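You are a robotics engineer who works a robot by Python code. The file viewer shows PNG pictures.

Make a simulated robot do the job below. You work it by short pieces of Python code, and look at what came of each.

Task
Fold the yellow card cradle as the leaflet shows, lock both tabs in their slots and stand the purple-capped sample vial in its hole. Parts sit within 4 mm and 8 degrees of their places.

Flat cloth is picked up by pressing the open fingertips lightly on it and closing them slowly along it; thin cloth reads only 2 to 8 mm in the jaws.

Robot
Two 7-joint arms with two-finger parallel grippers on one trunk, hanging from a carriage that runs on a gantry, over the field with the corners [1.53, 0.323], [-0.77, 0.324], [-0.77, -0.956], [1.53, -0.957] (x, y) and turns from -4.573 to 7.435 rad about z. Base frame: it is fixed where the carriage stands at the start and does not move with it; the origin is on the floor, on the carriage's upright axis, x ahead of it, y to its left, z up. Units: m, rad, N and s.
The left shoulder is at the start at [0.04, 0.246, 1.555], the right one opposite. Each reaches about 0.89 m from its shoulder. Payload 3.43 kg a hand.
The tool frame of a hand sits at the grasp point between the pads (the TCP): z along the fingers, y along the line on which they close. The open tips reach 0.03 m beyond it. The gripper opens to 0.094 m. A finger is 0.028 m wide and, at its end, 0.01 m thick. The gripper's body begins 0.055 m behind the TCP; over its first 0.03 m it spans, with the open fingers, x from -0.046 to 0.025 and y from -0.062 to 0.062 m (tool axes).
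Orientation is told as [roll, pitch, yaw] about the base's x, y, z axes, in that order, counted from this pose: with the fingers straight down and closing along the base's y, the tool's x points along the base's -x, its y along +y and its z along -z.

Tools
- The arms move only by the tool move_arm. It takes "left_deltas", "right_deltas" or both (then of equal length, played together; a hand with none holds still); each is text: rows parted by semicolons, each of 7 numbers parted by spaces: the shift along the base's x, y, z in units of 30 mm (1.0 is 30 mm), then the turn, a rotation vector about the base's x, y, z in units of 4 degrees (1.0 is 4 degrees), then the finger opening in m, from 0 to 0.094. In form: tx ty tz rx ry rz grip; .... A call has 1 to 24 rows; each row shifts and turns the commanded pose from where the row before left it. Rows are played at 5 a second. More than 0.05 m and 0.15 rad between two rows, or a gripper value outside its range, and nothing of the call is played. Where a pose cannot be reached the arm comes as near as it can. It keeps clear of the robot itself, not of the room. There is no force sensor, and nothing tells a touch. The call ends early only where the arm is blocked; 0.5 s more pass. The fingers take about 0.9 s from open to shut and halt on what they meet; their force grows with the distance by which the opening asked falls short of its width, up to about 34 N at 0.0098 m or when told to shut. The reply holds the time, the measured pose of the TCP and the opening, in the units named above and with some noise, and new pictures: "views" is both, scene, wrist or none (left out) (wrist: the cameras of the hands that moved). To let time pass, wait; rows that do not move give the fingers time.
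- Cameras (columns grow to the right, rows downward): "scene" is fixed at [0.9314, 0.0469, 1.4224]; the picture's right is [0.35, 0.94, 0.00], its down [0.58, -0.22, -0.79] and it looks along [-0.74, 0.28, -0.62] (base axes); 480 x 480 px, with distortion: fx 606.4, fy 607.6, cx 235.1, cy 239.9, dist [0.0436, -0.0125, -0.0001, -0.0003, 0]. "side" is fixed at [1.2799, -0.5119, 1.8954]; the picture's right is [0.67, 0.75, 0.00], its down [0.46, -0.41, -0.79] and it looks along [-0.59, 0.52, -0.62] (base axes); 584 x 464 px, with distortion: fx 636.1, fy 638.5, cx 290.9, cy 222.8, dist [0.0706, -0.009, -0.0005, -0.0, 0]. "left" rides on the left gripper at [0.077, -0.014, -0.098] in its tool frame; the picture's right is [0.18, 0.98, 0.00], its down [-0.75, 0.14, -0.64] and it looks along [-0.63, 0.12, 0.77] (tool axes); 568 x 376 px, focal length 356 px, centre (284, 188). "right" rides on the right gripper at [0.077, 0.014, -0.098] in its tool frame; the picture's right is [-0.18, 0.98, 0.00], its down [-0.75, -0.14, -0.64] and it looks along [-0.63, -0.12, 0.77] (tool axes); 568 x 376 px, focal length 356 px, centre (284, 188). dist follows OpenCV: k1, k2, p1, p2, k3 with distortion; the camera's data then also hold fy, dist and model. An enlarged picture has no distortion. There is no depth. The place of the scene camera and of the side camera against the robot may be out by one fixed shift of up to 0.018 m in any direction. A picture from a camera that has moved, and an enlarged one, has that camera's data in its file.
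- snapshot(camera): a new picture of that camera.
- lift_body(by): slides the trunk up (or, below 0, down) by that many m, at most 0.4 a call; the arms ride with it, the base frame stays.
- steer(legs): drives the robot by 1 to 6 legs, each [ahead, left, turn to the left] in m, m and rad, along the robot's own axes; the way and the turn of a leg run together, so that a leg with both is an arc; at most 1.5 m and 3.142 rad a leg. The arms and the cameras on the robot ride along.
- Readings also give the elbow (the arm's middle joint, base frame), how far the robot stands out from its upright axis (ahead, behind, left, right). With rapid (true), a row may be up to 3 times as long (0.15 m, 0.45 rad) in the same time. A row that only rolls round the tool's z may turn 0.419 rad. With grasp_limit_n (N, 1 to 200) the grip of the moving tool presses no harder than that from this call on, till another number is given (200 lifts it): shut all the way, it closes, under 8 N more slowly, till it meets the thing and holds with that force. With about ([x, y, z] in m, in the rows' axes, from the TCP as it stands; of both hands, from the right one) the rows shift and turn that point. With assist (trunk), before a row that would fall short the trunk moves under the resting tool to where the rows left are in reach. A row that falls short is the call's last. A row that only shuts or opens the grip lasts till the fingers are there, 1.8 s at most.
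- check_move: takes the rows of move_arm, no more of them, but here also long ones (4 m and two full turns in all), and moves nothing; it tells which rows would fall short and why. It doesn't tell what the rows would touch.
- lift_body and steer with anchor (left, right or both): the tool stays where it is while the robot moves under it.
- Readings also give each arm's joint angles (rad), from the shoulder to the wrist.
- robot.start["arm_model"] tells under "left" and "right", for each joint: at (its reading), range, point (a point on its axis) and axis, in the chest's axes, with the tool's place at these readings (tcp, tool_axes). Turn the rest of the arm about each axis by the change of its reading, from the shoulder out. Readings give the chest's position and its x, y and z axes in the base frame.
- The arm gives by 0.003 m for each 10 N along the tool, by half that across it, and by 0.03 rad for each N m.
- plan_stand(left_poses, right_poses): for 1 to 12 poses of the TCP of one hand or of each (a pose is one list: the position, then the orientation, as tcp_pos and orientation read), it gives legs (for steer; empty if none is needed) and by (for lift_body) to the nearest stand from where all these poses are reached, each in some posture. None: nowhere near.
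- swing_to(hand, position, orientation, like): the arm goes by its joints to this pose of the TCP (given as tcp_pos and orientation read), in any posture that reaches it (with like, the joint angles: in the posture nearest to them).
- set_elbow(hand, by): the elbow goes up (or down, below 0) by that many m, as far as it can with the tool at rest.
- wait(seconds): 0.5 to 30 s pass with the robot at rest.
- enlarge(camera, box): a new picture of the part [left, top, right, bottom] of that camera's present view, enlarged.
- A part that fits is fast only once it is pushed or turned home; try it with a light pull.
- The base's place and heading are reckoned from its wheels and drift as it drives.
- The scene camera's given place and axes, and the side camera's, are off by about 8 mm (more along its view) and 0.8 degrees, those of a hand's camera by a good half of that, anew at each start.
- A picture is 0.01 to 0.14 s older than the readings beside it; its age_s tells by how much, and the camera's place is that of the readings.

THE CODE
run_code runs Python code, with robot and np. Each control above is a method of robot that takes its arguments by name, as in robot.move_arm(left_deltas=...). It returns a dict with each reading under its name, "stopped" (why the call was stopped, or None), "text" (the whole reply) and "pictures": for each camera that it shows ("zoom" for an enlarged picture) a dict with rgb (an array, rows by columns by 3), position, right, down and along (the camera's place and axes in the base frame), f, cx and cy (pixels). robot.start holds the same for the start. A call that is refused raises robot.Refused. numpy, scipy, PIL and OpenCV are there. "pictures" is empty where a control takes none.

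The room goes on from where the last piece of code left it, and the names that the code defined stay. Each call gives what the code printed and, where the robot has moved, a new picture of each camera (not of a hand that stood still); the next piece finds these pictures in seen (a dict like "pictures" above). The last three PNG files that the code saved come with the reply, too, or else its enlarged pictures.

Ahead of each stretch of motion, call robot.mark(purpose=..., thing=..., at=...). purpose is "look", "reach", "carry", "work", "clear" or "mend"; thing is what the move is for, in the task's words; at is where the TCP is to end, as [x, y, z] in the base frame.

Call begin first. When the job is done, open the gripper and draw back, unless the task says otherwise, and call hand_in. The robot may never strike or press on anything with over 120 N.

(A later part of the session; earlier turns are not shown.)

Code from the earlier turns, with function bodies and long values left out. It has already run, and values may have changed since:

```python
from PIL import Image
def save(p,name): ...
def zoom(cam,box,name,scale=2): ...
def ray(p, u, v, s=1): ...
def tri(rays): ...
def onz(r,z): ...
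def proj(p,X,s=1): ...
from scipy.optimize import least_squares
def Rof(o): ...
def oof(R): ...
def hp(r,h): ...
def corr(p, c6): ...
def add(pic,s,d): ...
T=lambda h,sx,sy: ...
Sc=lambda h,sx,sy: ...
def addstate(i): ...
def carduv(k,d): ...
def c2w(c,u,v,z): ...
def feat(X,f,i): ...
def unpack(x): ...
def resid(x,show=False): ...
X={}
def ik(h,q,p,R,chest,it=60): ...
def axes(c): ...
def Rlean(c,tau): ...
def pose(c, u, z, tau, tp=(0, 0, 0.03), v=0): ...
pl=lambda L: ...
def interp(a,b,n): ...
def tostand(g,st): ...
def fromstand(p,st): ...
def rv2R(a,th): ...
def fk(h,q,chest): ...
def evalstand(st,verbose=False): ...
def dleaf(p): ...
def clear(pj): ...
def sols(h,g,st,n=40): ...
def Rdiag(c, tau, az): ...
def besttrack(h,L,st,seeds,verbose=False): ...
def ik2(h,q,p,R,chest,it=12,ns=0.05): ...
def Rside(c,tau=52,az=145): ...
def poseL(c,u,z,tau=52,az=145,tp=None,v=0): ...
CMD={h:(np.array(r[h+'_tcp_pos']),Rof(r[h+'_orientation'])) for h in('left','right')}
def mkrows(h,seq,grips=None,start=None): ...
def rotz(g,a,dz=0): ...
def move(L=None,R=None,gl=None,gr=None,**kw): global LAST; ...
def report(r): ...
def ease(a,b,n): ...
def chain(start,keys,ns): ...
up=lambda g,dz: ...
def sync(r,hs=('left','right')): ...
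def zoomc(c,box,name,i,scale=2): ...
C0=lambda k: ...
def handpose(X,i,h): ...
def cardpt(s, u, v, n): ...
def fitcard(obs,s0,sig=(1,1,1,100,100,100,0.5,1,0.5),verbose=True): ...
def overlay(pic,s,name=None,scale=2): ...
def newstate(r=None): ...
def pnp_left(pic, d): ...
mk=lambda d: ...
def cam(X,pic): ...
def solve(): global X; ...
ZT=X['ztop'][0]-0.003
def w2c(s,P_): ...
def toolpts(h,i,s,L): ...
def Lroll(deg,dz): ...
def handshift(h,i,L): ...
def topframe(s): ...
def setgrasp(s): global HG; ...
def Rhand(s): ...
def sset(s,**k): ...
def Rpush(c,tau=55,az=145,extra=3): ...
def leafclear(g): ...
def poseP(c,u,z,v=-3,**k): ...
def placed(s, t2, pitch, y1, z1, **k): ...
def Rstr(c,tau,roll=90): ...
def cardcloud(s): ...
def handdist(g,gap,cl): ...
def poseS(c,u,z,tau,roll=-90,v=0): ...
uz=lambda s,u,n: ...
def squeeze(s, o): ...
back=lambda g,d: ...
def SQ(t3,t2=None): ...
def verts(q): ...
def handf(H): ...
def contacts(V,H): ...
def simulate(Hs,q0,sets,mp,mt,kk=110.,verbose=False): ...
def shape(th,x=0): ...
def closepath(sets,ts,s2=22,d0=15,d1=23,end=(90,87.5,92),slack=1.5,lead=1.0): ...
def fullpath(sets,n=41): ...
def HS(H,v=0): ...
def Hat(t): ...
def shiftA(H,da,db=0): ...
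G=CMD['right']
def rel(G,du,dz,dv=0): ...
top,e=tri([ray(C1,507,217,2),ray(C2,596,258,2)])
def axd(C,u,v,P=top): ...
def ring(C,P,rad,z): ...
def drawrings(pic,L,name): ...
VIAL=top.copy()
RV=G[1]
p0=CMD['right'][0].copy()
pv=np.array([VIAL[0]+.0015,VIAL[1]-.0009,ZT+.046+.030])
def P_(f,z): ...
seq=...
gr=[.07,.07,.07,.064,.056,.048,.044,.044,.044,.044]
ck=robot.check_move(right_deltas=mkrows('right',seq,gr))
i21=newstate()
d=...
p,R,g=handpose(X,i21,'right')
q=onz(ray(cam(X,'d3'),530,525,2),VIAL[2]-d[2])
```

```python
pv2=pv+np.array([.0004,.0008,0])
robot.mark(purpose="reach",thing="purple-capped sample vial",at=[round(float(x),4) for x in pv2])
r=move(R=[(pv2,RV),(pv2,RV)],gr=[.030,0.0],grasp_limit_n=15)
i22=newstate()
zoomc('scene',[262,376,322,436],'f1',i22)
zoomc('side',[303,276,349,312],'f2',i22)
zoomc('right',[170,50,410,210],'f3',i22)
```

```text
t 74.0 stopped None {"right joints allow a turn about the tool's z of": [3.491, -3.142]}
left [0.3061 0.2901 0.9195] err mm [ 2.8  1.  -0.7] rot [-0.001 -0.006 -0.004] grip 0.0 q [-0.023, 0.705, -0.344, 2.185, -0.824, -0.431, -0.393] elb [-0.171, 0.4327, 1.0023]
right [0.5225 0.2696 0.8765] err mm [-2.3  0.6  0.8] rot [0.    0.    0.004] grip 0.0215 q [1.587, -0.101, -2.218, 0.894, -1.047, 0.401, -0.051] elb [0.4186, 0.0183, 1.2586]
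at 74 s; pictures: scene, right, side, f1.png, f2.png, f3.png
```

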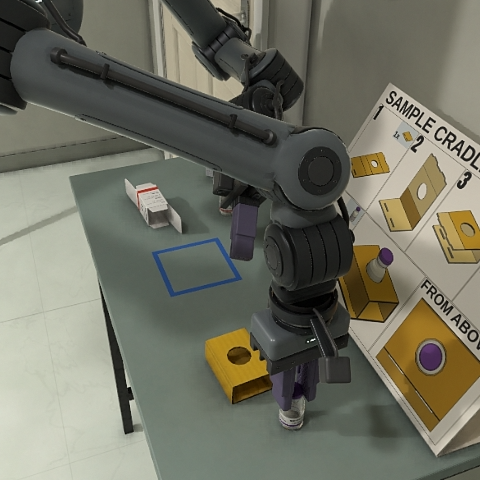

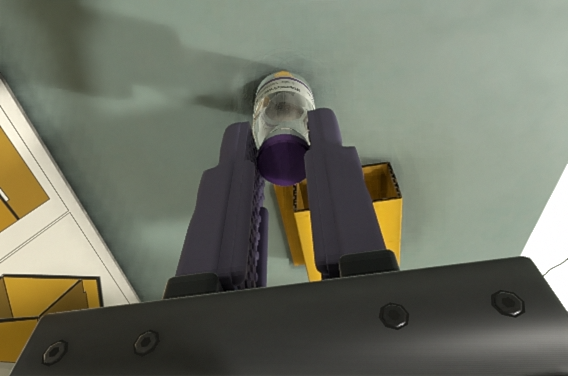

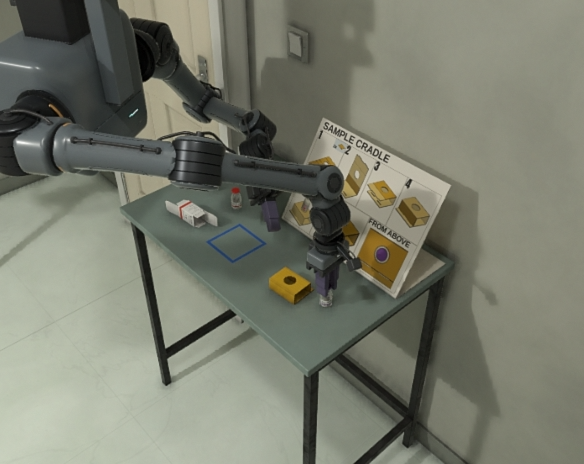

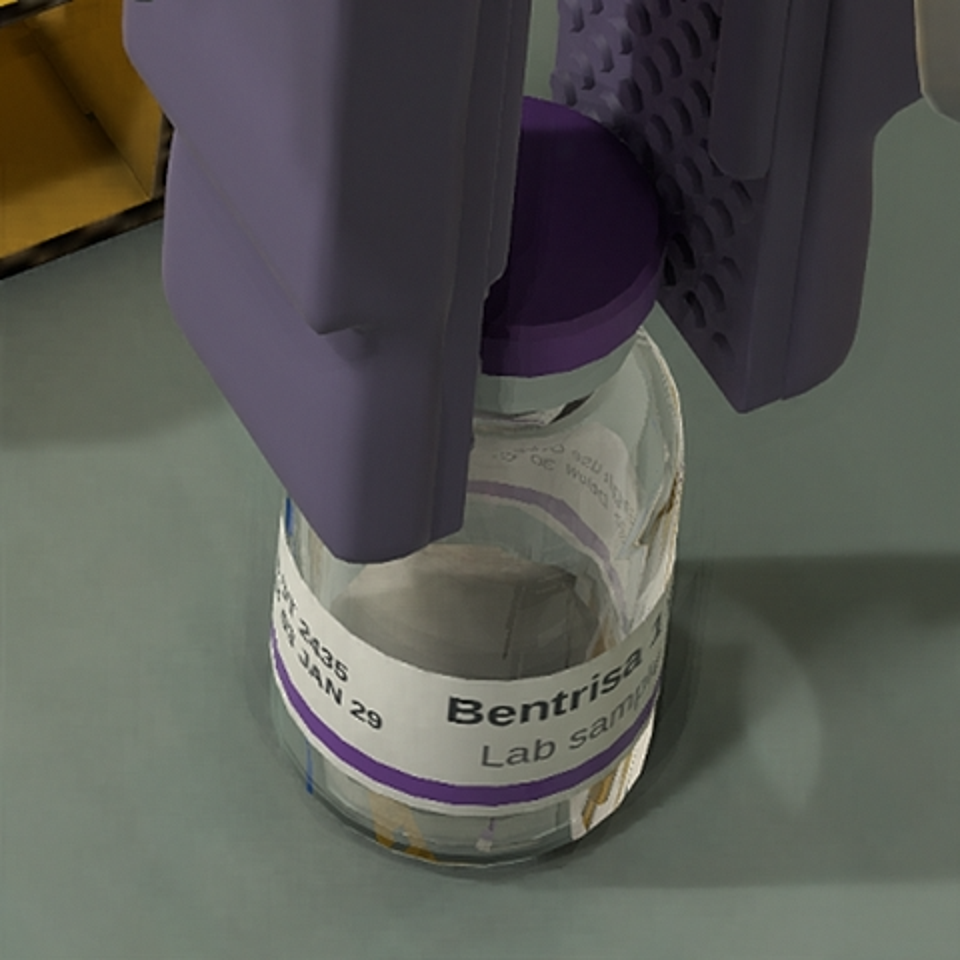

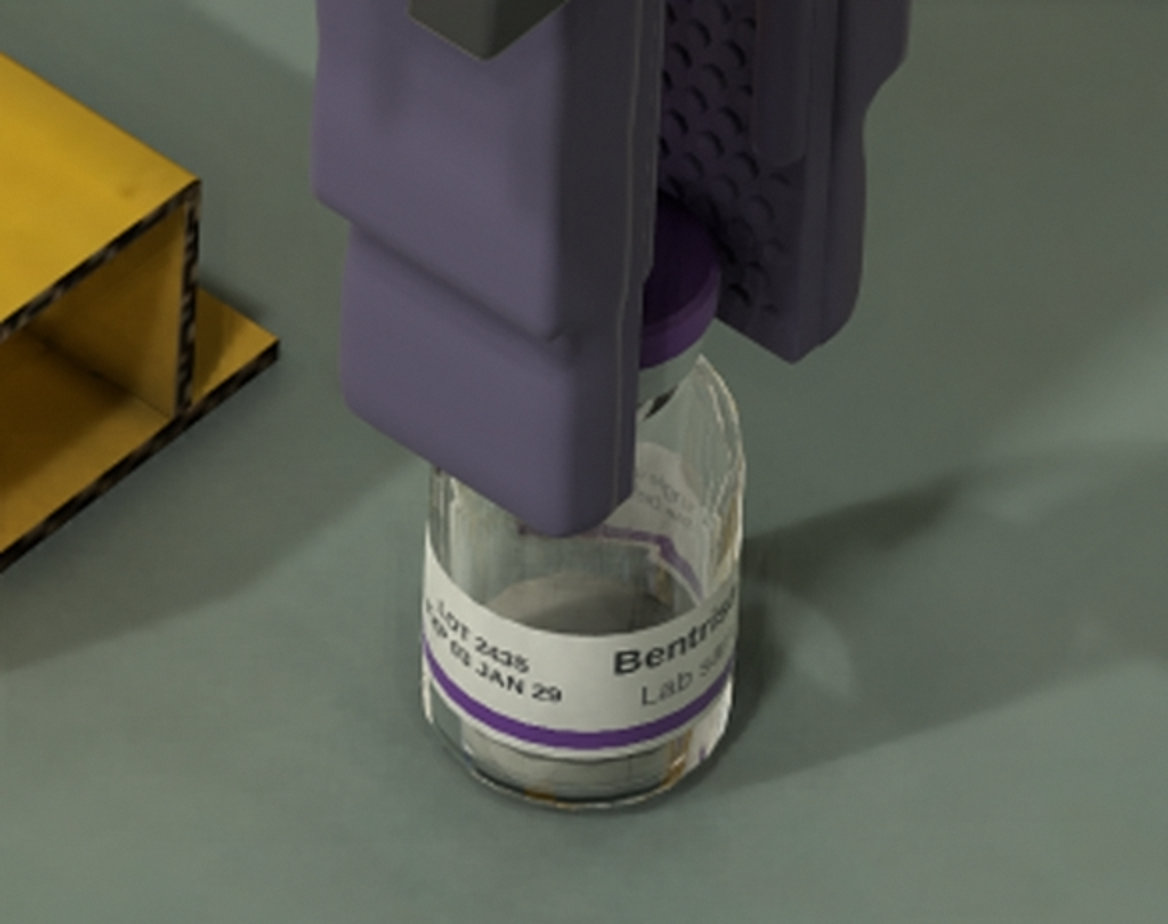

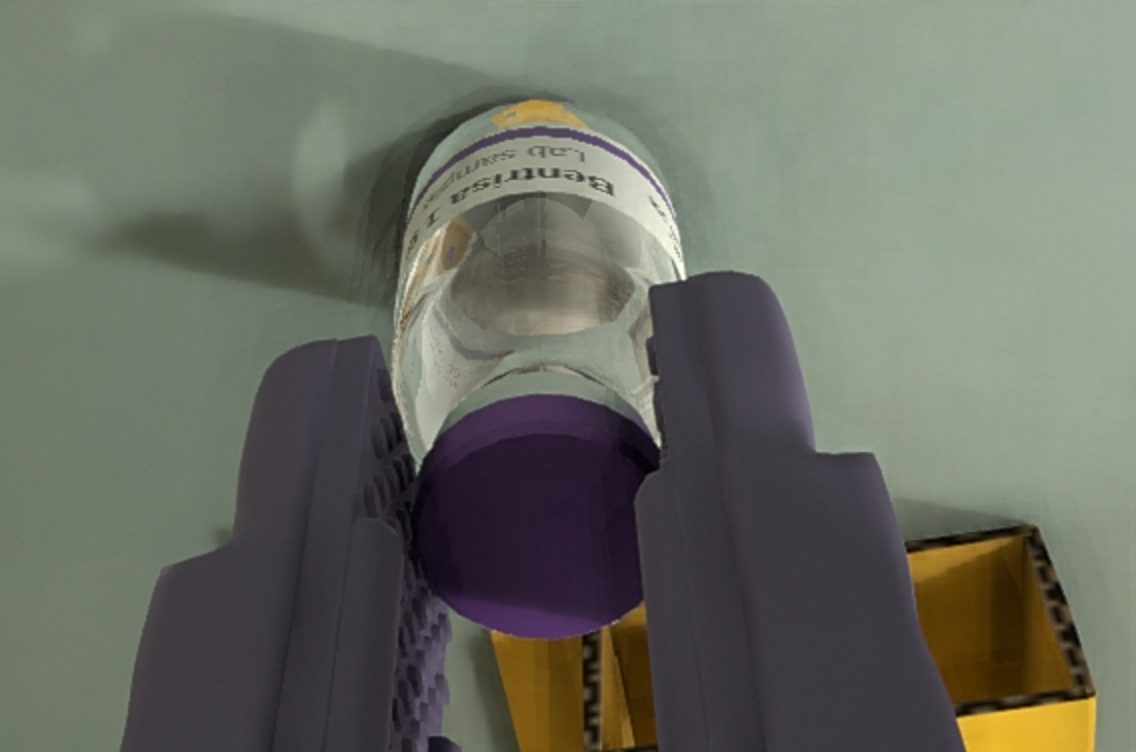

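```python
h1=[(306,339),(325,290),(370,262),(430,256),(487,270),(528,305),(542,350),(523,398),(479,427),(419,432),(361,415),(319,382)]
h2=[(419,348),(443,319),(482,303),(529,303),(574,319),(602,346),(603,382),(580,411),(538,428),(489,428),(445,411),(419,383)]
HO=[]
for pic,h in(('e1',h1),('e2',h2)):
    P=np.array([onz(ray(cam(X,pic),u,v,2),0.8344)[:2] for u,v in h]);HO.append(P.mean(0));print(pic,P.mean(0)*1e3,np.linalg.norm(P-P.mean(0),axis=1).round(4)*1e3)
HOLE=np.mean(HO,0)
p0=CMD['right'][0].copy()
ph=np.array([HOLE[0]+.0005,HOLE[1]-.0010,p0[2]+.039])
def P_(f,z): return (np.r_[p0[:2]+(ph[:2]-p0[:2])*f,p0[2]+z],RV)
seq=[P_(0,.006),P_(0,.020),P_(.04,.036),P_(.17,.048),P_(.38,.054),P_(.61,.055),P_(.82,.053),P_(.95,.049),P_(1,.044),P_(1,.039)]
robot.mark(purpose="carry",thing="purple-capped sample vial",at=[round(float(x),4) for x in (ph[0],ph[1],p0[2]+.003)])
r=move(R=seq)
i23=newstate()
zoomc('scene',[208,305,268,375],'g1',i23)
zoomc('side',[267,255,313,297],'g2',i23)
zoomc('right',[200,40,380,200],'g3',i23)
```

```text
e1 [431.4263 236.8954] [15.8 16.3 16.2 15.7 15.7 15.6 15.7 16.1 16.2 15.5 15.1 15.5]
e2 [431.122  236.4971] [15.8 15.9 15.8 15.4 15.4 16.  16.  16.1 15.8 15.5 15.4 15.8]
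t 76.4 stopped None {"right joints allow a turn about the tool's z of": [2.793, -3.491]}
left [0.3061 0.2899 0.9195] err mm [ 2.8  0.8 -0.7] rot [-0.001 -0.006 -0.004] grip 0.0 q [-0.023, 0.705, -0.344, 2.185, -0.824, -0.431, -0.393] elb [-0.171, 0.4327, 1.0023]
right [0.4289 0.2376 0.9151] err mm [-2.9  1.9  0.4] rot [0.    0.    0.004] grip 0.0215 q [1.686, 0.075, -2.033, 1.447, -1.133, 0.169, 0.232] elb [0.4502, -0.0264, 1.2975]
at 76 s; pictures: scene, right, side, g1.png, g2.png, g3.png
```

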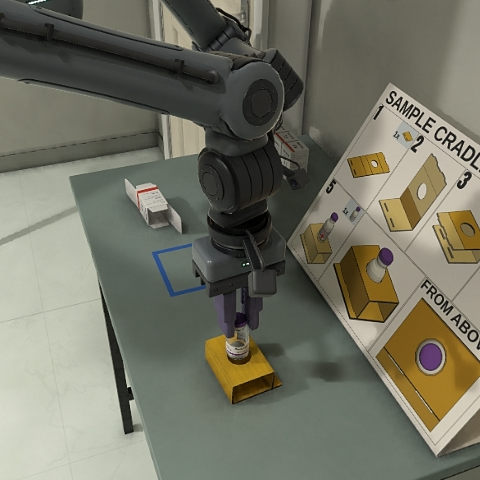

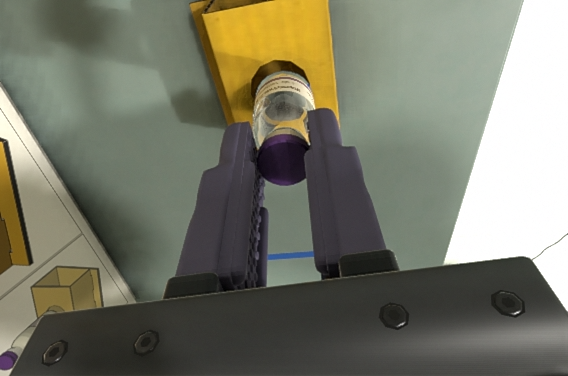

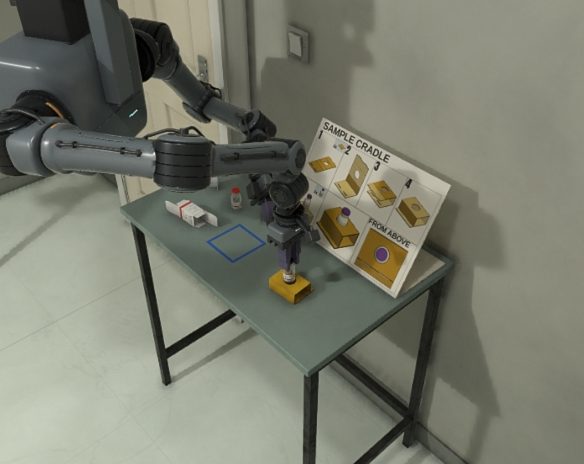

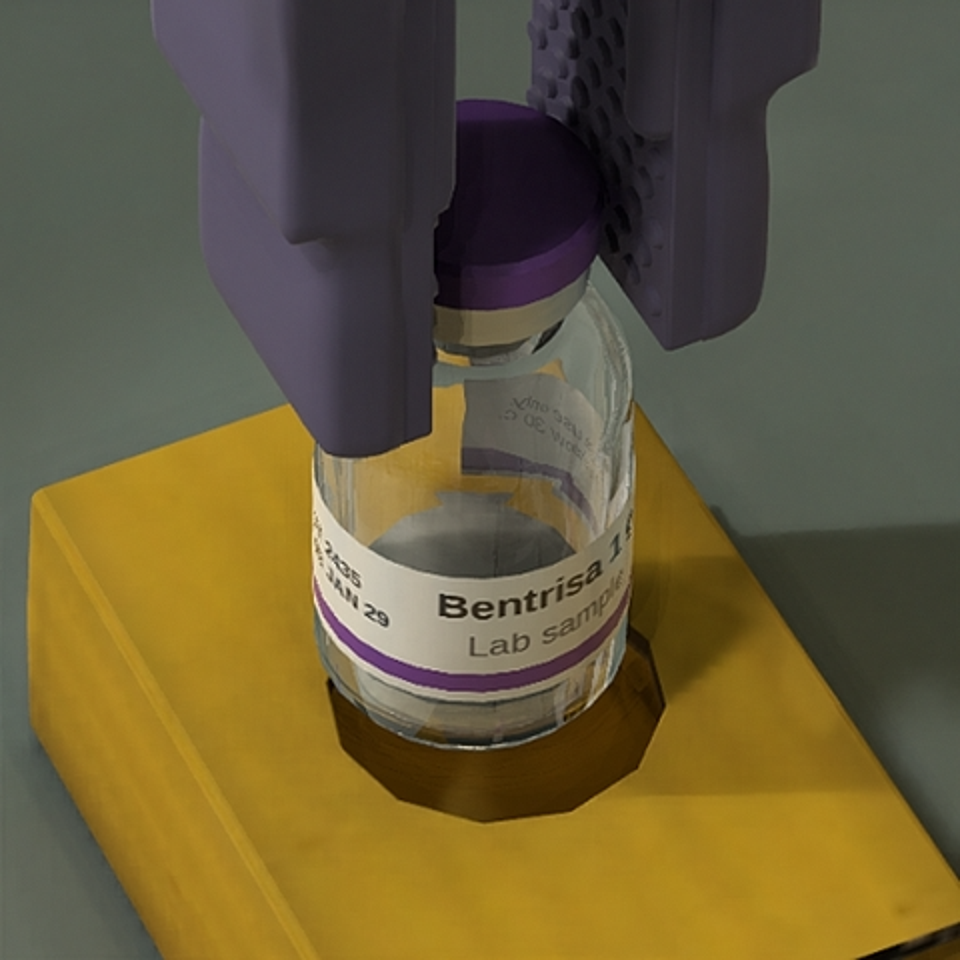

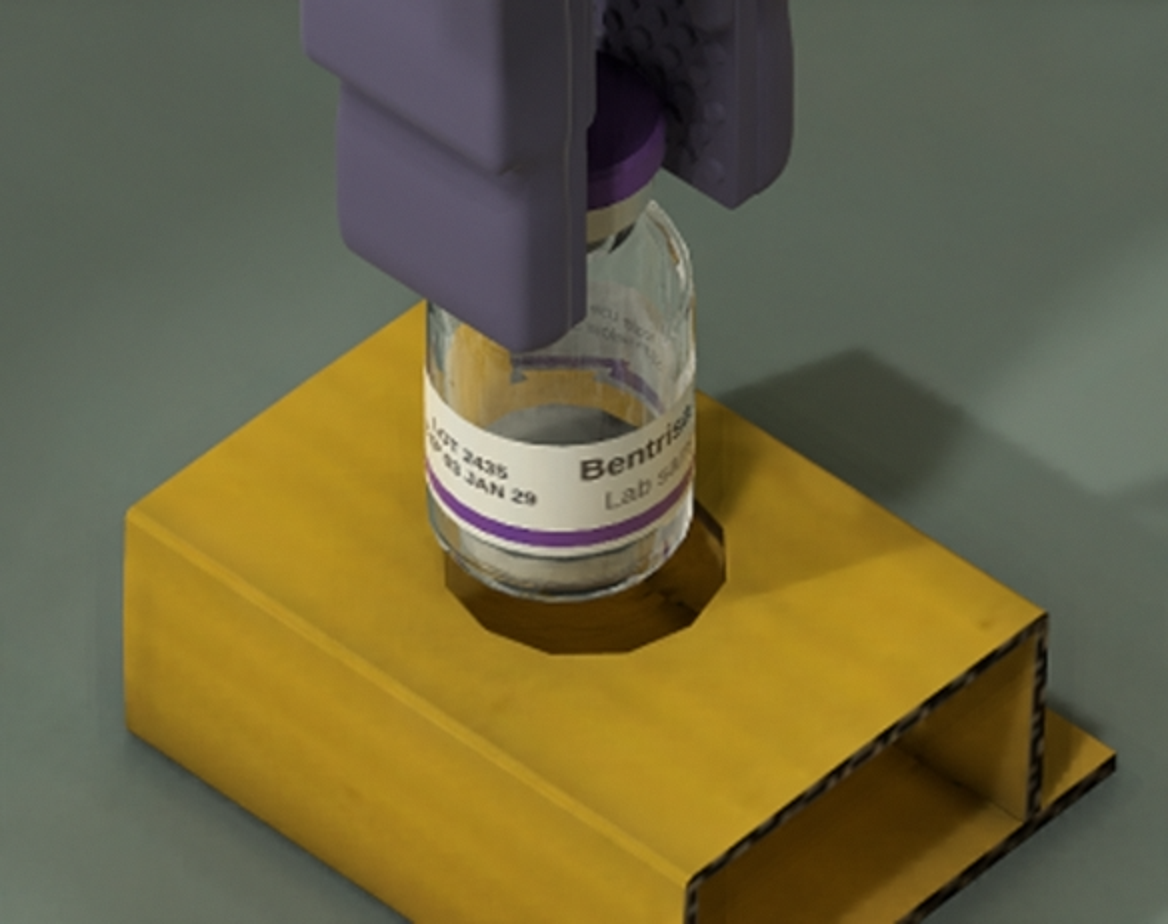

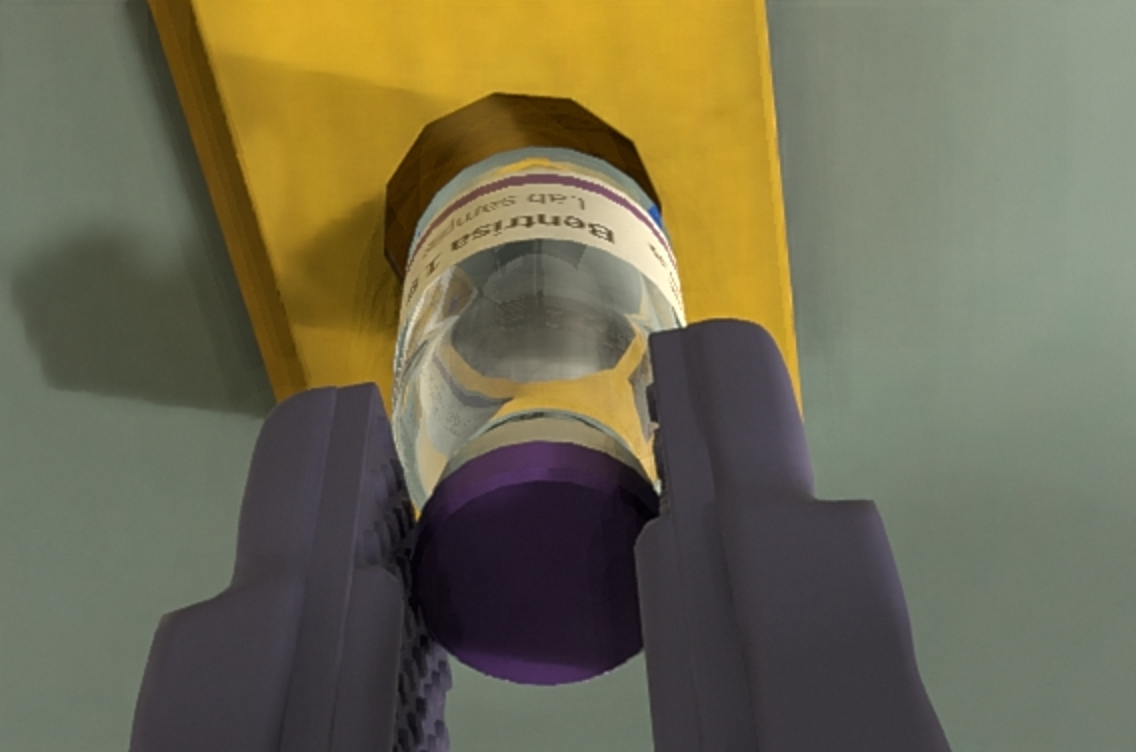

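```python
H3=np.r_[HOLE,0.8344]
Cg1,Cg2,Cg3=cam(X,'g1'),cam(X,'g2'),cam(X,'g3')
print('scene',axd(Cg1,312,520,H3),axd(Cg1,635,520,H3),axd(Cg1,313,600,H3),axd(Cg1,632,600,H3),' hole',axd(Cg1,330,690,H3),axd(Cg1,666,706,H3))
print('side',axd(Cg2,424,400,H3),axd(Cg2,697,400,H3),axd(Cg2,425,480,H3),axd(Cg2,695,480,H3),' hole',axd(Cg2,444,585,H3),axd(Cg2,727,583,H3))
# wrist camera: where the vial's foot stood in the tool frame at the grasp, and where the hole is now
p,R,g=handpose(X,i23,'right')
hv=[(385,250),(386,187),(428,125),(498,92),(575,99),(635,142),(662,207)]
P=np.array([onz(ray(Cg3,u,v,2),0.8344+.0005)[:2] for u,v in hv])
s=least_squares(lambda a:np.linalg.norm(P-a,axis=1)-.01575,HOLE,x_scale=1e-3);hw=s.x;print('hole by wrist',hw*1e3,s.fun*1e3)
# purple stripe (upper edge z above the foot) as a ring in all views
def ringfit(pic,pts,z,rad=.01465,x0=HOLE):
    P=np.array([onz(ray(cam(X,pic),u,v,2),z)[:2] for u,v in pts])
    s=least_squares(lambda a:np.linalg.norm(P-a,axis=1)-rad,x0,x_scale=1e-3);return np.round(s.x*1e3,2),np.round(np.abs(s.fun).max()*1e3,2)
def stripe(pic,x0,x1,y0,y1):
    im=np.array(Image.open(pic+'.png')).astype(float);out=[]
    for u in range(x0,x1,12):
        c=im[y0:y1,u-1:u+2].mean(1);w=np.clip((c[:,0]+c[:,2])/2-c[:,1]-12,0,None)*(c[:,2]>c[:,1]+5)
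        if w.sum()>60: out.append((u,y0+(w*np.arange(len(w))).sum()/w.sum()))
    return out
SP={'v1':stripe('v1',285,650,640,830),'v2':stripe('v2',435,735,640,770),'d3':stripe('d3',410,645,110,215),'g1':stripe('g1',322,626,575,710),'g2':stripe('g2',432,690,462,560),'g3':stripe('g3',425,665,165,270)}
for zs in(.0085,.0095,.0105):
    print(zs,[ringfit(k,SP[k],ZT+zs,x0=VIAL[:2]) for k in('v1','v2')],ringfit('d3',SP['d3'],ZT+zs+.0007,x0=VIAL[:2]))
    print('   now',[ringfit(k,SP[k],ZT+zs+.039) for k in('g1','g2')],ringfit('g3',SP['g3'],ZT+zs+.039+.0005))
```

```text
scene (np.float64(-16.71), np.float64(58.1)) (np.float64(12.76), np.float64(58.4)) (np.float64(-16.69), np.float64(47.6)) (np.float64(12.66), np.float64(47.8))  hole (np.float64(-15.19), np.float64(35.4)) (np.float64(16.05), np.float64(33.8))
side (np.float64(-17.35), np.float64(58.3)) (np.float64(12.22), np.float64(57.9)) (np.float64(-17.38), np.float64(46.5)) (np.float64(12.0), np.float64(46.1))  hole (np.float64(-15.48), np.float64(30.7)) (np.float64(15.51), np.float64(30.7))
hole by wrist [430.849  238.8249] [-0.1325  0.0555 -0.0626 -0.0062  0.0374  0.0132 -0.1456]
Traceback (most recent call last):
  File "code85", line 23, in <module>
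    print(zs,[ringfit(k,SP[k],ZT+zs,x0=VIAL[:2]) for k in('v1','v2')],ringfit('d3',SP['d3'],ZT+zs+.0007,x0=VIAL[:2]))
                                                                      ~~~~~~~^^^^^^^^^^^^^^^^^^^^^^^^^^^^^^^^^^^^^^^
  File "code85", line 14, in ringfit
    s=least_squares(lambda a:np.linalg.norm(P-a,axis=1)-rad,x0,x_scale=1e-3);return np.round(s.x*1e3,2),np.round(np.abs(s.fun).max()*1e3,2)
  File "code85", line 14, in <lambda>
    s=least_squares(lambda a:np.linalg.norm(P-a,axis=1)-rad,x0,x_scale=1e-3);return np.round(s.x*1e3,2),np.round(np.abs(s.fun).max()*1e3,2)
                                            ~^~
ValueError: operands could not be broadcast together with shapes (0,) (2,)
at 76 s; pictures: none, as the robot has not moved
```

```python
print({k:len(v) for k,v in SP.items()})
def stripe2(pic,x0,x1,y0,y1,th=8):
    im=np.array(Image.open(pic+'.png')).astype(float);out=[]
    for u in range(x0,x1,12):
        c=im[y0:y1,u-1:u+2].mean(1);w=np.clip(np.minimum(c[:,0]-c[:,1],c[:,2]-c[:,1])-th,0,None)
        if w.sum()>15: out.append((u,y0+(w*np.arange(len(w))).sum()/w.sum()))
    return out
print(Image.open('d3.png').size if __import__('os').path.exists('d3.png') else 'no file')
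SP['d3']=stripe2('d3',410,645,110,215);SP['g3']=stripe2('g3',425,650,165,270)
print({k:len(v) for k,v in SP.items()})
for zs in(.0085,.0095,.0105):
    print(zs,[ringfit(k,SP[k],ZT+zs+(.0007 if k=='d3' else 0),x0=VIAL[:2]) for k in('v1','v2','d3') if len(SP[k])>3])
    print('   now',[ringfit(k,SP[k],ZT+zs+.039+(.0005 if k=='g3' else 0)) for k in('g1','g2','g3') if len(SP[k])>3])
```

```text
{'v1': 25, 'v2': 23, 'd3': 0, 'g1': 22, 'g2': 20, 'g3': 2}
(1136, 752)
{'v1': 25, 'v2': 23, 'd3': 9, 'g1': 22, 'g2': 20, 'g3': 3}
0.0085 [(array([520.89, 270.23]), np.float64(0.05)), (array([520.61, 271.44]), np.float64(0.08)), (array([522.19, 269.88]), np.float64(0.07))]
   now [(array([426.53, 236.3 ]), np.float64(0.12)), (array([426.62, 237.24]), np.float64(0.09))]
0.0095 [(array([521.53, 269.88]), np.float64(0.04)), (array([521.29, 270.74]), np.float64(0.08)), (array([522.61, 269.87]), np.float64(0.06))]
   now [(array([427.37, 235.98]), np.float64(0.11)), (array([427.41, 236.54]), np.float64(0.08))]
0.0105 [(array([522.17, 269.53]), np.float64(0.04)), (array([521.97, 270.03]), np.float64(0.07)), (array([523.03, 269.86]), np.float64(0.06))]
   now [(array([428.22, 235.66]), np.float64(0.1)), (array([428.2 , 235.84]), np.float64(0.08))]
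at 76 s; pictures: none, as the robot has not moved
```

```python
def stripe3(pic,guess,hw=11):
    im=np.array(Image.open(pic+'.png')).astype(float);out=[];gx,gy=np.array(guess).T
    for u in range(int(gx[0]),int(gx[-1]),10):
        y=int(np.interp(u,gx,gy));c=im[y-hw:y+hw+1,u-1:u+2,1].mean(1);w=np.clip((c.min()+min(c[0],c[-1]))/2-c,0,None)
        if w.sum()>0: out.append((u,y-hw+(w*np.arange(len(w))).sum()/w.sum()))
    return out
S3=stripe3('g3',[(420,248),(460,207),(500,186),(540,179),(580,184),(620,202),(650,226)])
for zs in (.0110,.0116):
    print(zs,ringfit('g3',S3,ZT+zs+.039+.0005),'hole',hw*1e3,[ringfit(k,SP[k],ZT+zs+.039) for k in('g1','g2')],[ringfit(k,SP[k],ZT+zs,x0=VIAL[:2]) for k in('v1','v2')])
```

```text
0.011 (array([428.56, 237.19]), np.float64(0.06)) hole [430.849  238.8249] [(array([428.64, 235.51]), np.float64(0.1)), (array([428.6 , 235.49]), np.float64(0.07))] [(array([522.49, 269.35]), np.float64(0.04)), (array([522.31, 269.68]), np.float64(0.07))]
0.0116 (array([428.8 , 237.17]), np.float64(0.07)) hole [430.849  238.8249] [(array([429.15, 235.31]), np.float64(0.09)), (array([429.08, 235.07]), np.float64(0.07))] [(array([522.88, 269.14]), np.float64(0.04)), (array([522.71, 269.26]), np.float64(0.06))]
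at 76 s; pictures: none, as the robot has not moved
```

```python
p1=CMD['right'][0].copy()
p2=p1+np.array([.0021,.0016,-.003])
r=move(R=[(p1+np.array([.0016,.0012,-.0012]),RV),(p2,RV)])
i24=newstate()
zoomc('scene',[208,305,268,375],'h1',i24)
zoomc('side',[267,255,313,297],'h2',i24)
zoomc('right',[200,40,380,200],'h3',i24)
SP['h1']=stripe('h1',345,645,595,740);SP['h2']=stripe('h2',455,710,480,590)
print([ringfit(k,SP[k],ZT+.0116+.036) for k in('h1','h2')],HOLE*1e3)
```

```text
t 77.2 stopped None {"right joints allow a turn about the tool's z of": [2.967, -3.491]}
left [0.3062 0.2898 0.9195] err mm [ 2.9  0.7 -0.7] rot [-0.002 -0.008 -0.003] grip 0.0 q [-0.023, 0.705, -0.344, 2.185, -0.824, -0.431, -0.393] elb [-0.171, 0.4327, 1.0023]
right [0.4322 0.2382 0.9122] err mm [-1.7  0.9  0.5] rot [0.    0.    0.004] grip 0.0215 q [1.679, 0.07, -2.039, 1.429, -1.129, 0.169, 0.222] elb [0.4491, -0.0243, 1.2938]
[(array([432.03, 236.98]), np.float64(0.08)), (array([431.97, 236.77]), np.float64(0.08))] [431.2741 236.6963]
at 77 s; pictures: scene, right, side, h1.png, h2.png, h3.png
```

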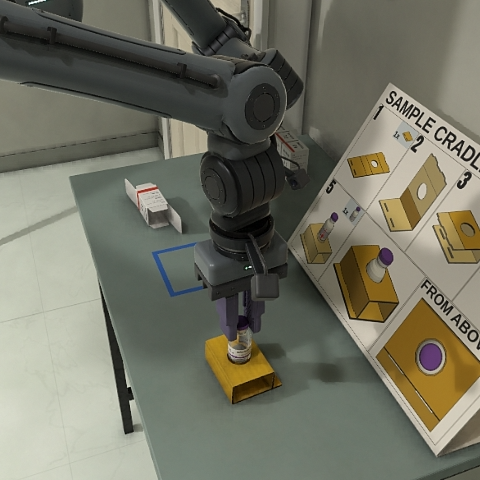

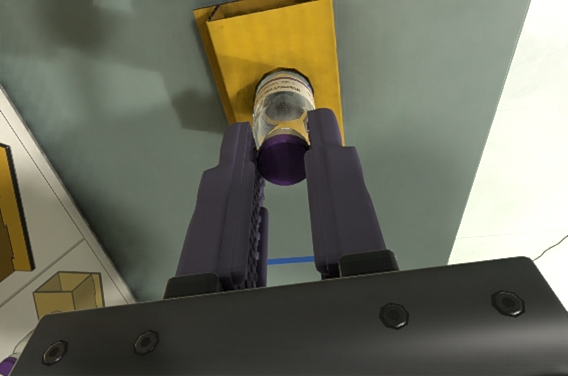

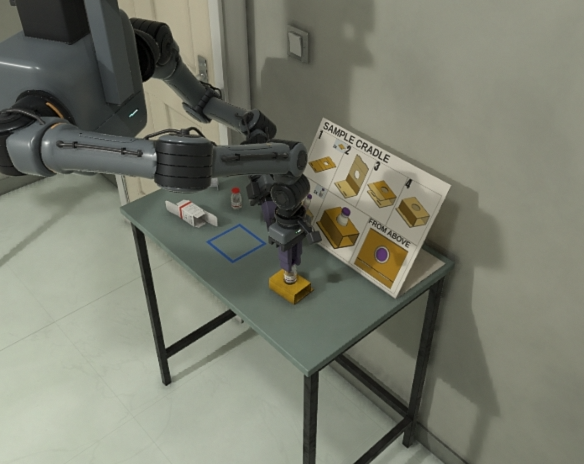

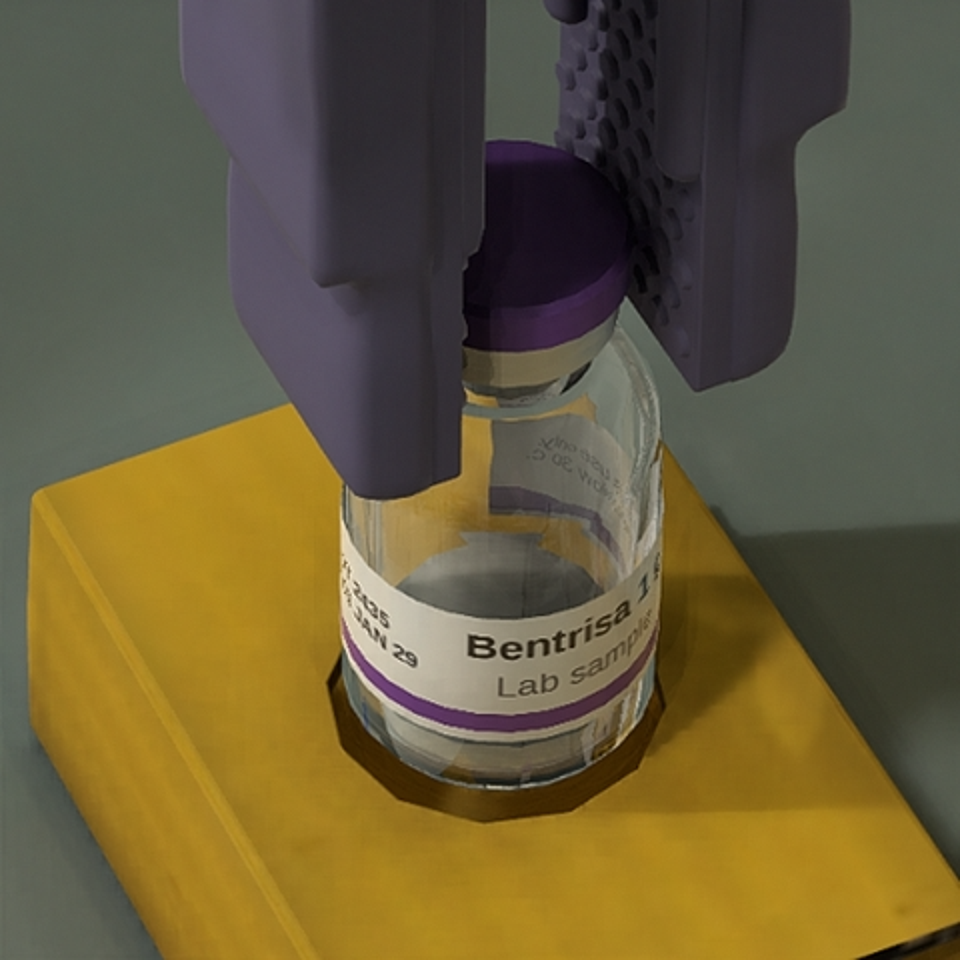

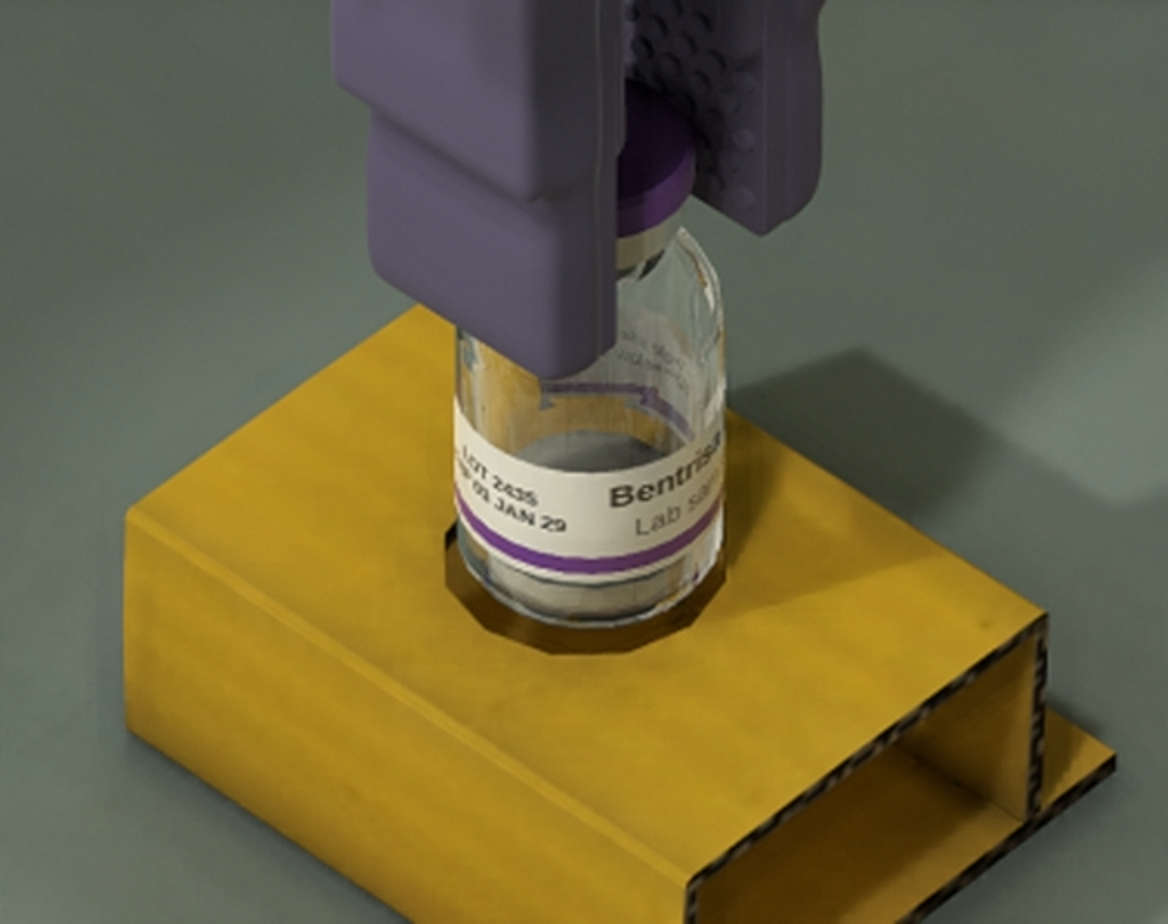

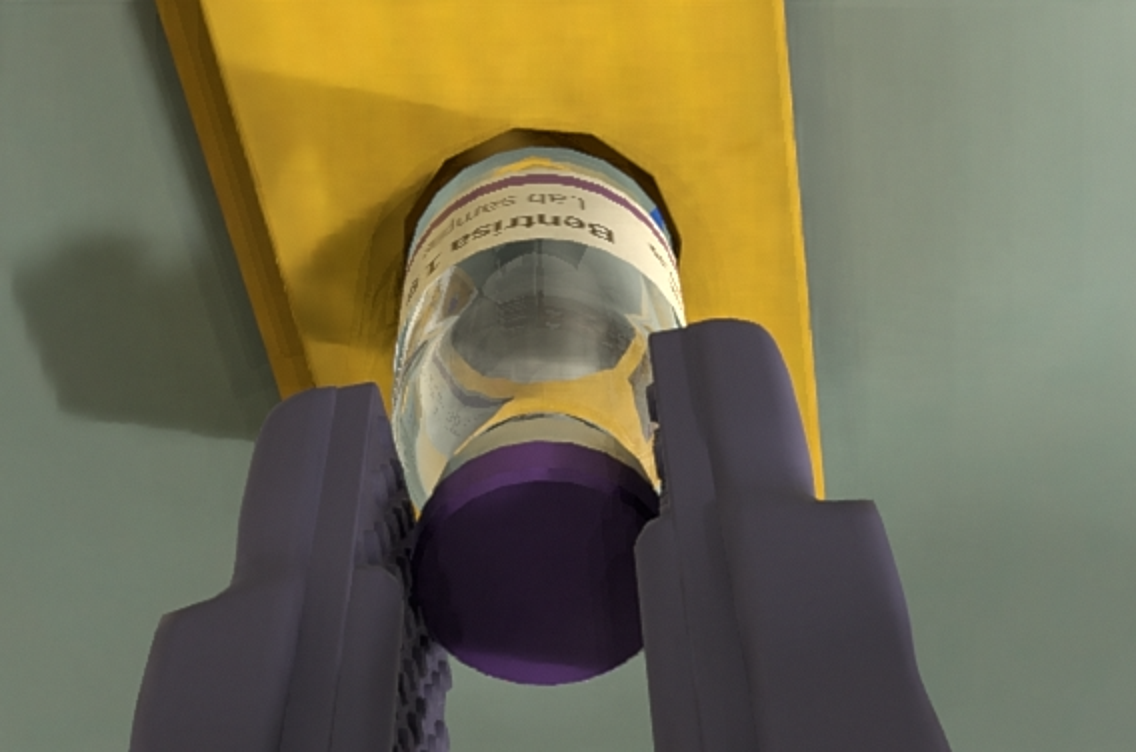

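```python
p3=p2+np.array([-.0005,-.0001,0])
def at(z): return (np.r_[p3[:2],pv2[2]+z],RV)
r=move(R=[at(.035),at(.0325),at(.0295)])
ez=(np.array(hp(r,'right')[0])-CMD['right'][0])[2]
print('ez',ez)
if ez<.0018:
    r=move(R=[at(.024),at(.016),at(.009),at(.005),at(.0032),at(.0022)])
i25=newstate()
zoomc('scene',[195,315,295,415],'j1',i25)
zoomc('side',[255,255,335,319],'j2',i25)
zoomc('right',[140,0,440,200],'j3',i25)
```

```text
t 78.2 stopped None {"right joints allow a turn about the tool's z of": [2.967, -3.491]}
left [0.3061 0.2901 0.9197] err mm [ 2.8  1.  -0.5] rot [-0.001 -0.006 -0.004] grip 0.0 q [-0.014, 0.71, -0.34, 2.197, -0.836, -0.435, -0.374] elb [-0.1694, 0.431, 1.0001]
right [0.4313 0.2383 0.9052] err mm [-2.1  1.1  0. ] rot [ 0.    -0.001  0.004] grip 0.0215 q [1.695, 0.061, -2.065, 1.433, -1.105, 0.185, 0.236] elb [0.4462, -0.0258, 1.2954]
ez 1.3794689109891678e-05
t 79.6 stopped None {"right joints allow a turn about the tool's z of": [2.967, -3.491]}
left [0.3062 0.2899 0.9195] err mm [ 2.9  0.8 -0.7] rot [-0.002 -0.008 -0.003] grip 0.0 q [-0.016, 0.71, -0.342, 2.196, -0.836, -0.435, -0.375] elb [-0.1694, 0.431, 1.0001]
right [0.4308 0.2387 0.8799] err mm [-2.6  1.5  2. ] rot [0.    0.    0.004] grip 0.0215 q [1.644, 0.045, -2.087, 1.393, -1.075, 0.159, 0.218] elb [0.4449, -0.0207, 1.2752]
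at 80 s; pictures: scene, right, side, j1.png, j2.png, j3.png
```

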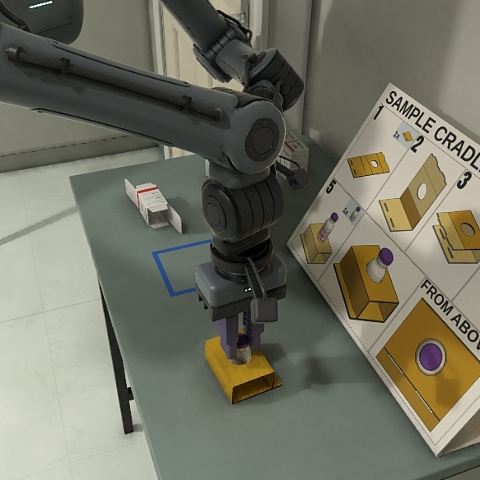

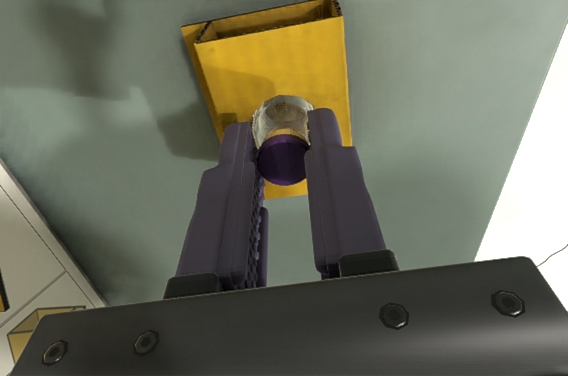

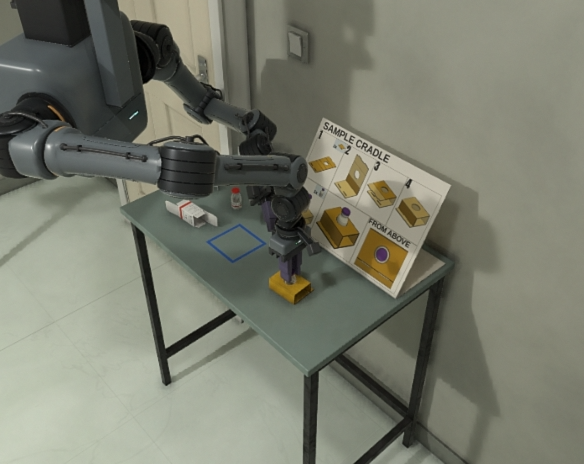

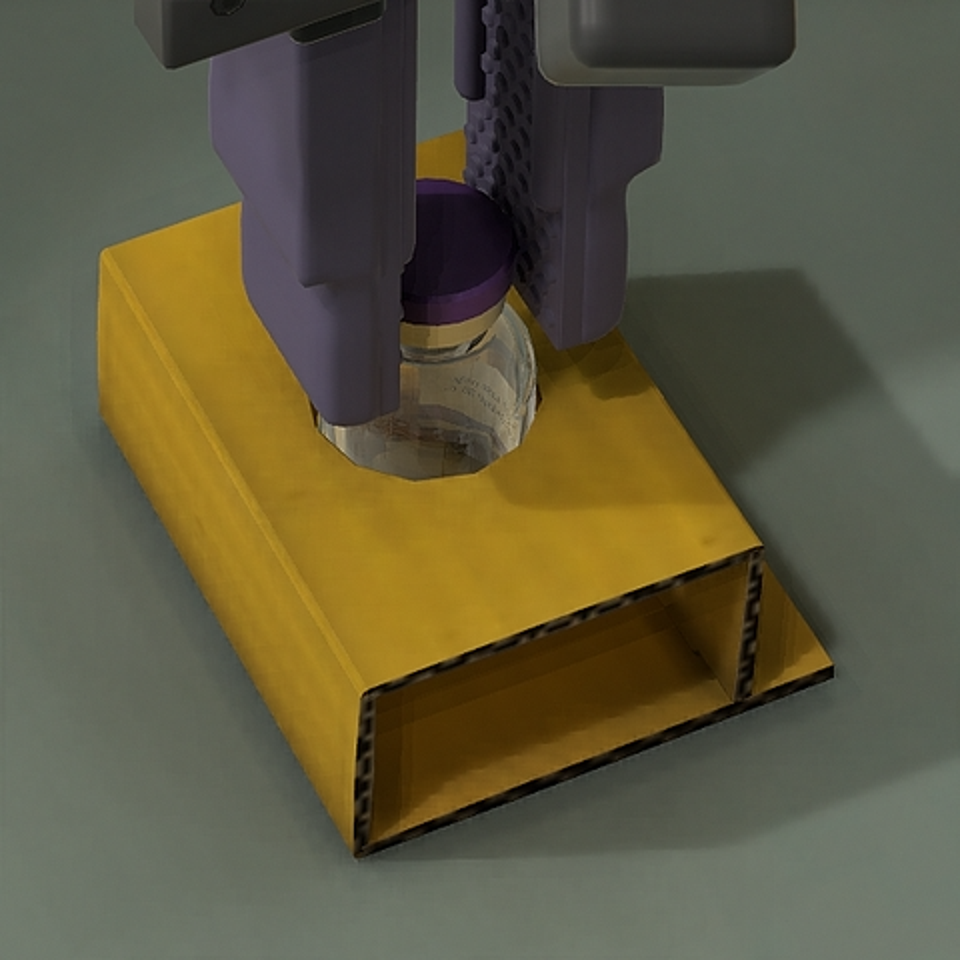

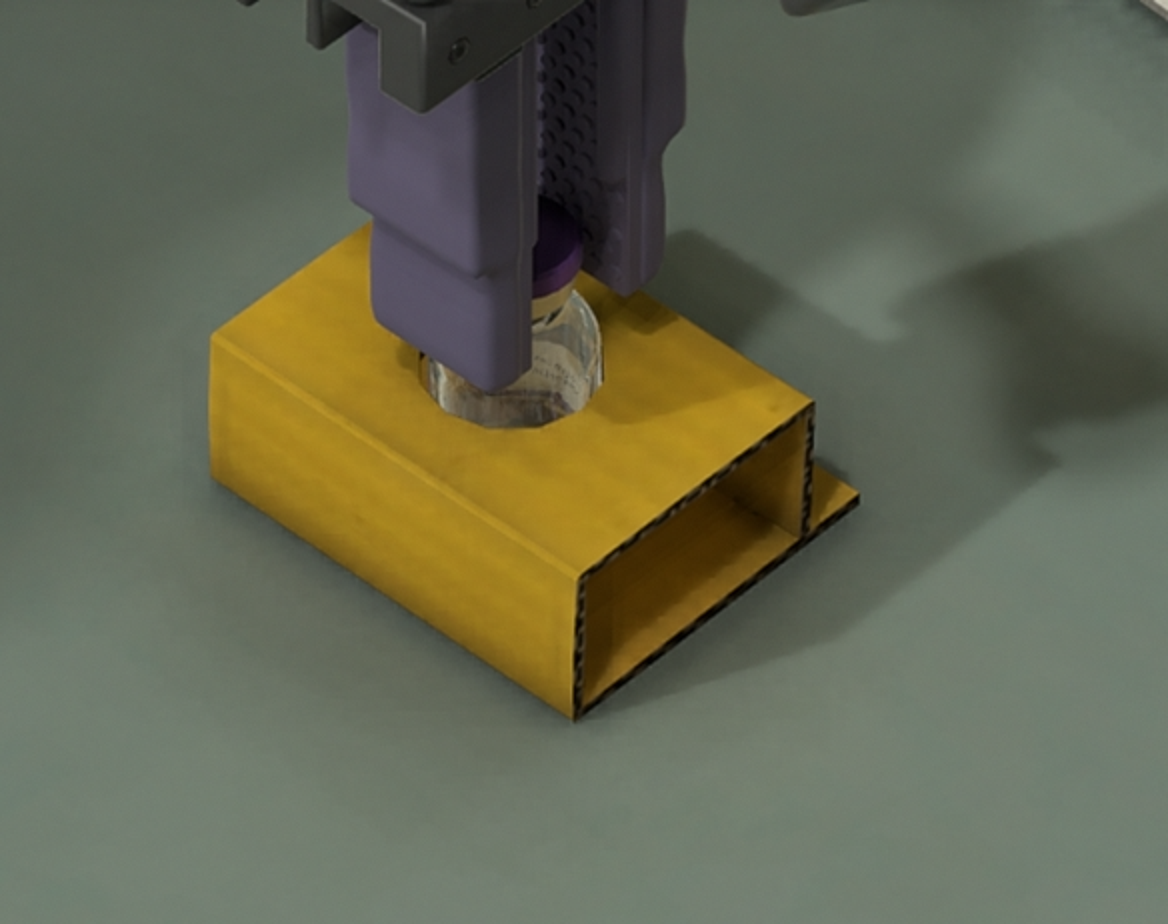

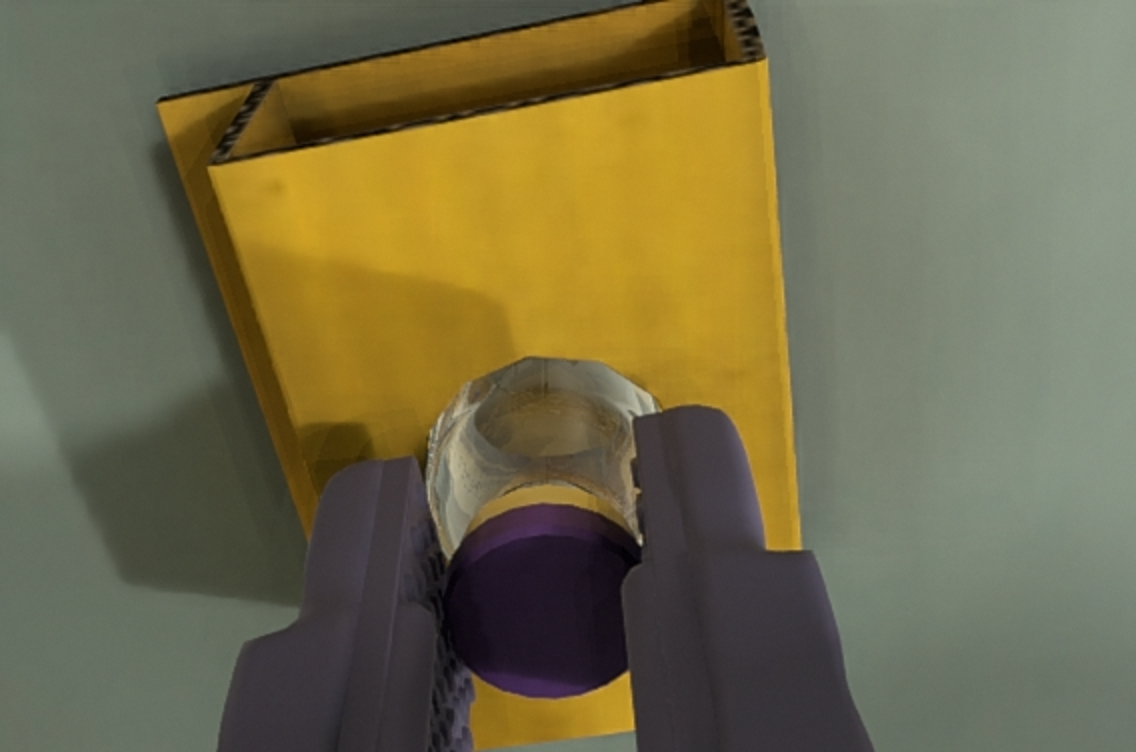

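```python
pr=CMD['right'][0].copy();pl,RL=CMD['left'];pl=pl.copy()
offs=[(0,0,.001),(0,0,.0012),(0,0,.0014),(0,0,.008),(0,0,.026),(0,-.004,.052),(0,-.014,.080),(0,-.028,.102),(0,-.038,.114),(0,-.042,.118)]
seqR=[(pr+np.array(o),RV) for o in offs]
grR=[.034,.046,.052,.058,.064,.07,.07,.07,.07,.07]
fl=[0,0,0,.05,.18,.38,.6,.8,.94,1]
seqL=[(pl+f*np.array([-.03,-.04,.06]),RL) for f in fl]
grL=[0,0,0,.01,.025,.04,.055,.07,.07,.07]
ck=robot.check_move(right_deltas=mkrows('right',seqR,grR),left_deltas=mkrows('left',seqL,grL));print(ck['text'][:200])
if 'every row is in reach' in ck['text']:
    robot.mark(purpose="clear",thing="purple-capped sample vial",at=[round(float(x),4) for x in seqR[-1][0]])
    r=move(R=seqR[:1],gr=[.040])
    if r['stopped'] is None:
        r=move(L=seqL[2:],R=seqR[2:],gl=grL[2:],gr=grR[2:])
i26=newstate()
zoomc('scene',[195,315,295,415],'k1',i26)
zoomc('side',[255,255,335,319],'k2',i26)
```

```text
every row is in reach
t 80.4 stopped None {"right joints allow a turn about the tool's z of": [2.967, -3.491]}
left [0.3061 0.29   0.9195] err mm [ 2.8  0.9 -0.7] rot [-0.001 -0.006 -0.004] grip 0.0 q [-0.016, 0.71, -0.342, 2.196, -0.836, -0.435, -0.374] elb [-0.1694, 0.431, 1.0001]
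right [0.4309 0.2388 0.8798] err mm [-2.5  1.6  0.9] rot [0.    0.    0.004] grip 0.0404 q [1.644, 0.045, -2.087, 1.393, -1.075, 0.159, 0.218] elb [0.4449, -0.0207, 1.2752]
t 83.5 stopped None {"left joints allow a turn about the tool's z of": [2.967, -3.142], "right joints allow a turn about the tool's z of": [2.793, -3.665]}
left [0.2737 0.2473 0.979 ] err mm [ 0.4 -1.8 -1.2] rot [-0.002  0.001 -0.005] grip 0.0705 q [0.012, 0.756, -0.34, 2.438, -0.941, -0.553, -0.119] elb [-0.1662, 0.4469, 1.0132]
right [0.434  0.1966 0.9958] err mm [ 0.6  1.4 -0.1] rot [-0.002  0.002  0.004] grip 0.0703 q [1.857, 0.22, -1.965, 1.663, -1.216, 0.25, 0.284] elb [0.4625, -0.0746, 1.3478]
at 84 s; pictures: scene, right, left, side, k1.png, k2.png
```

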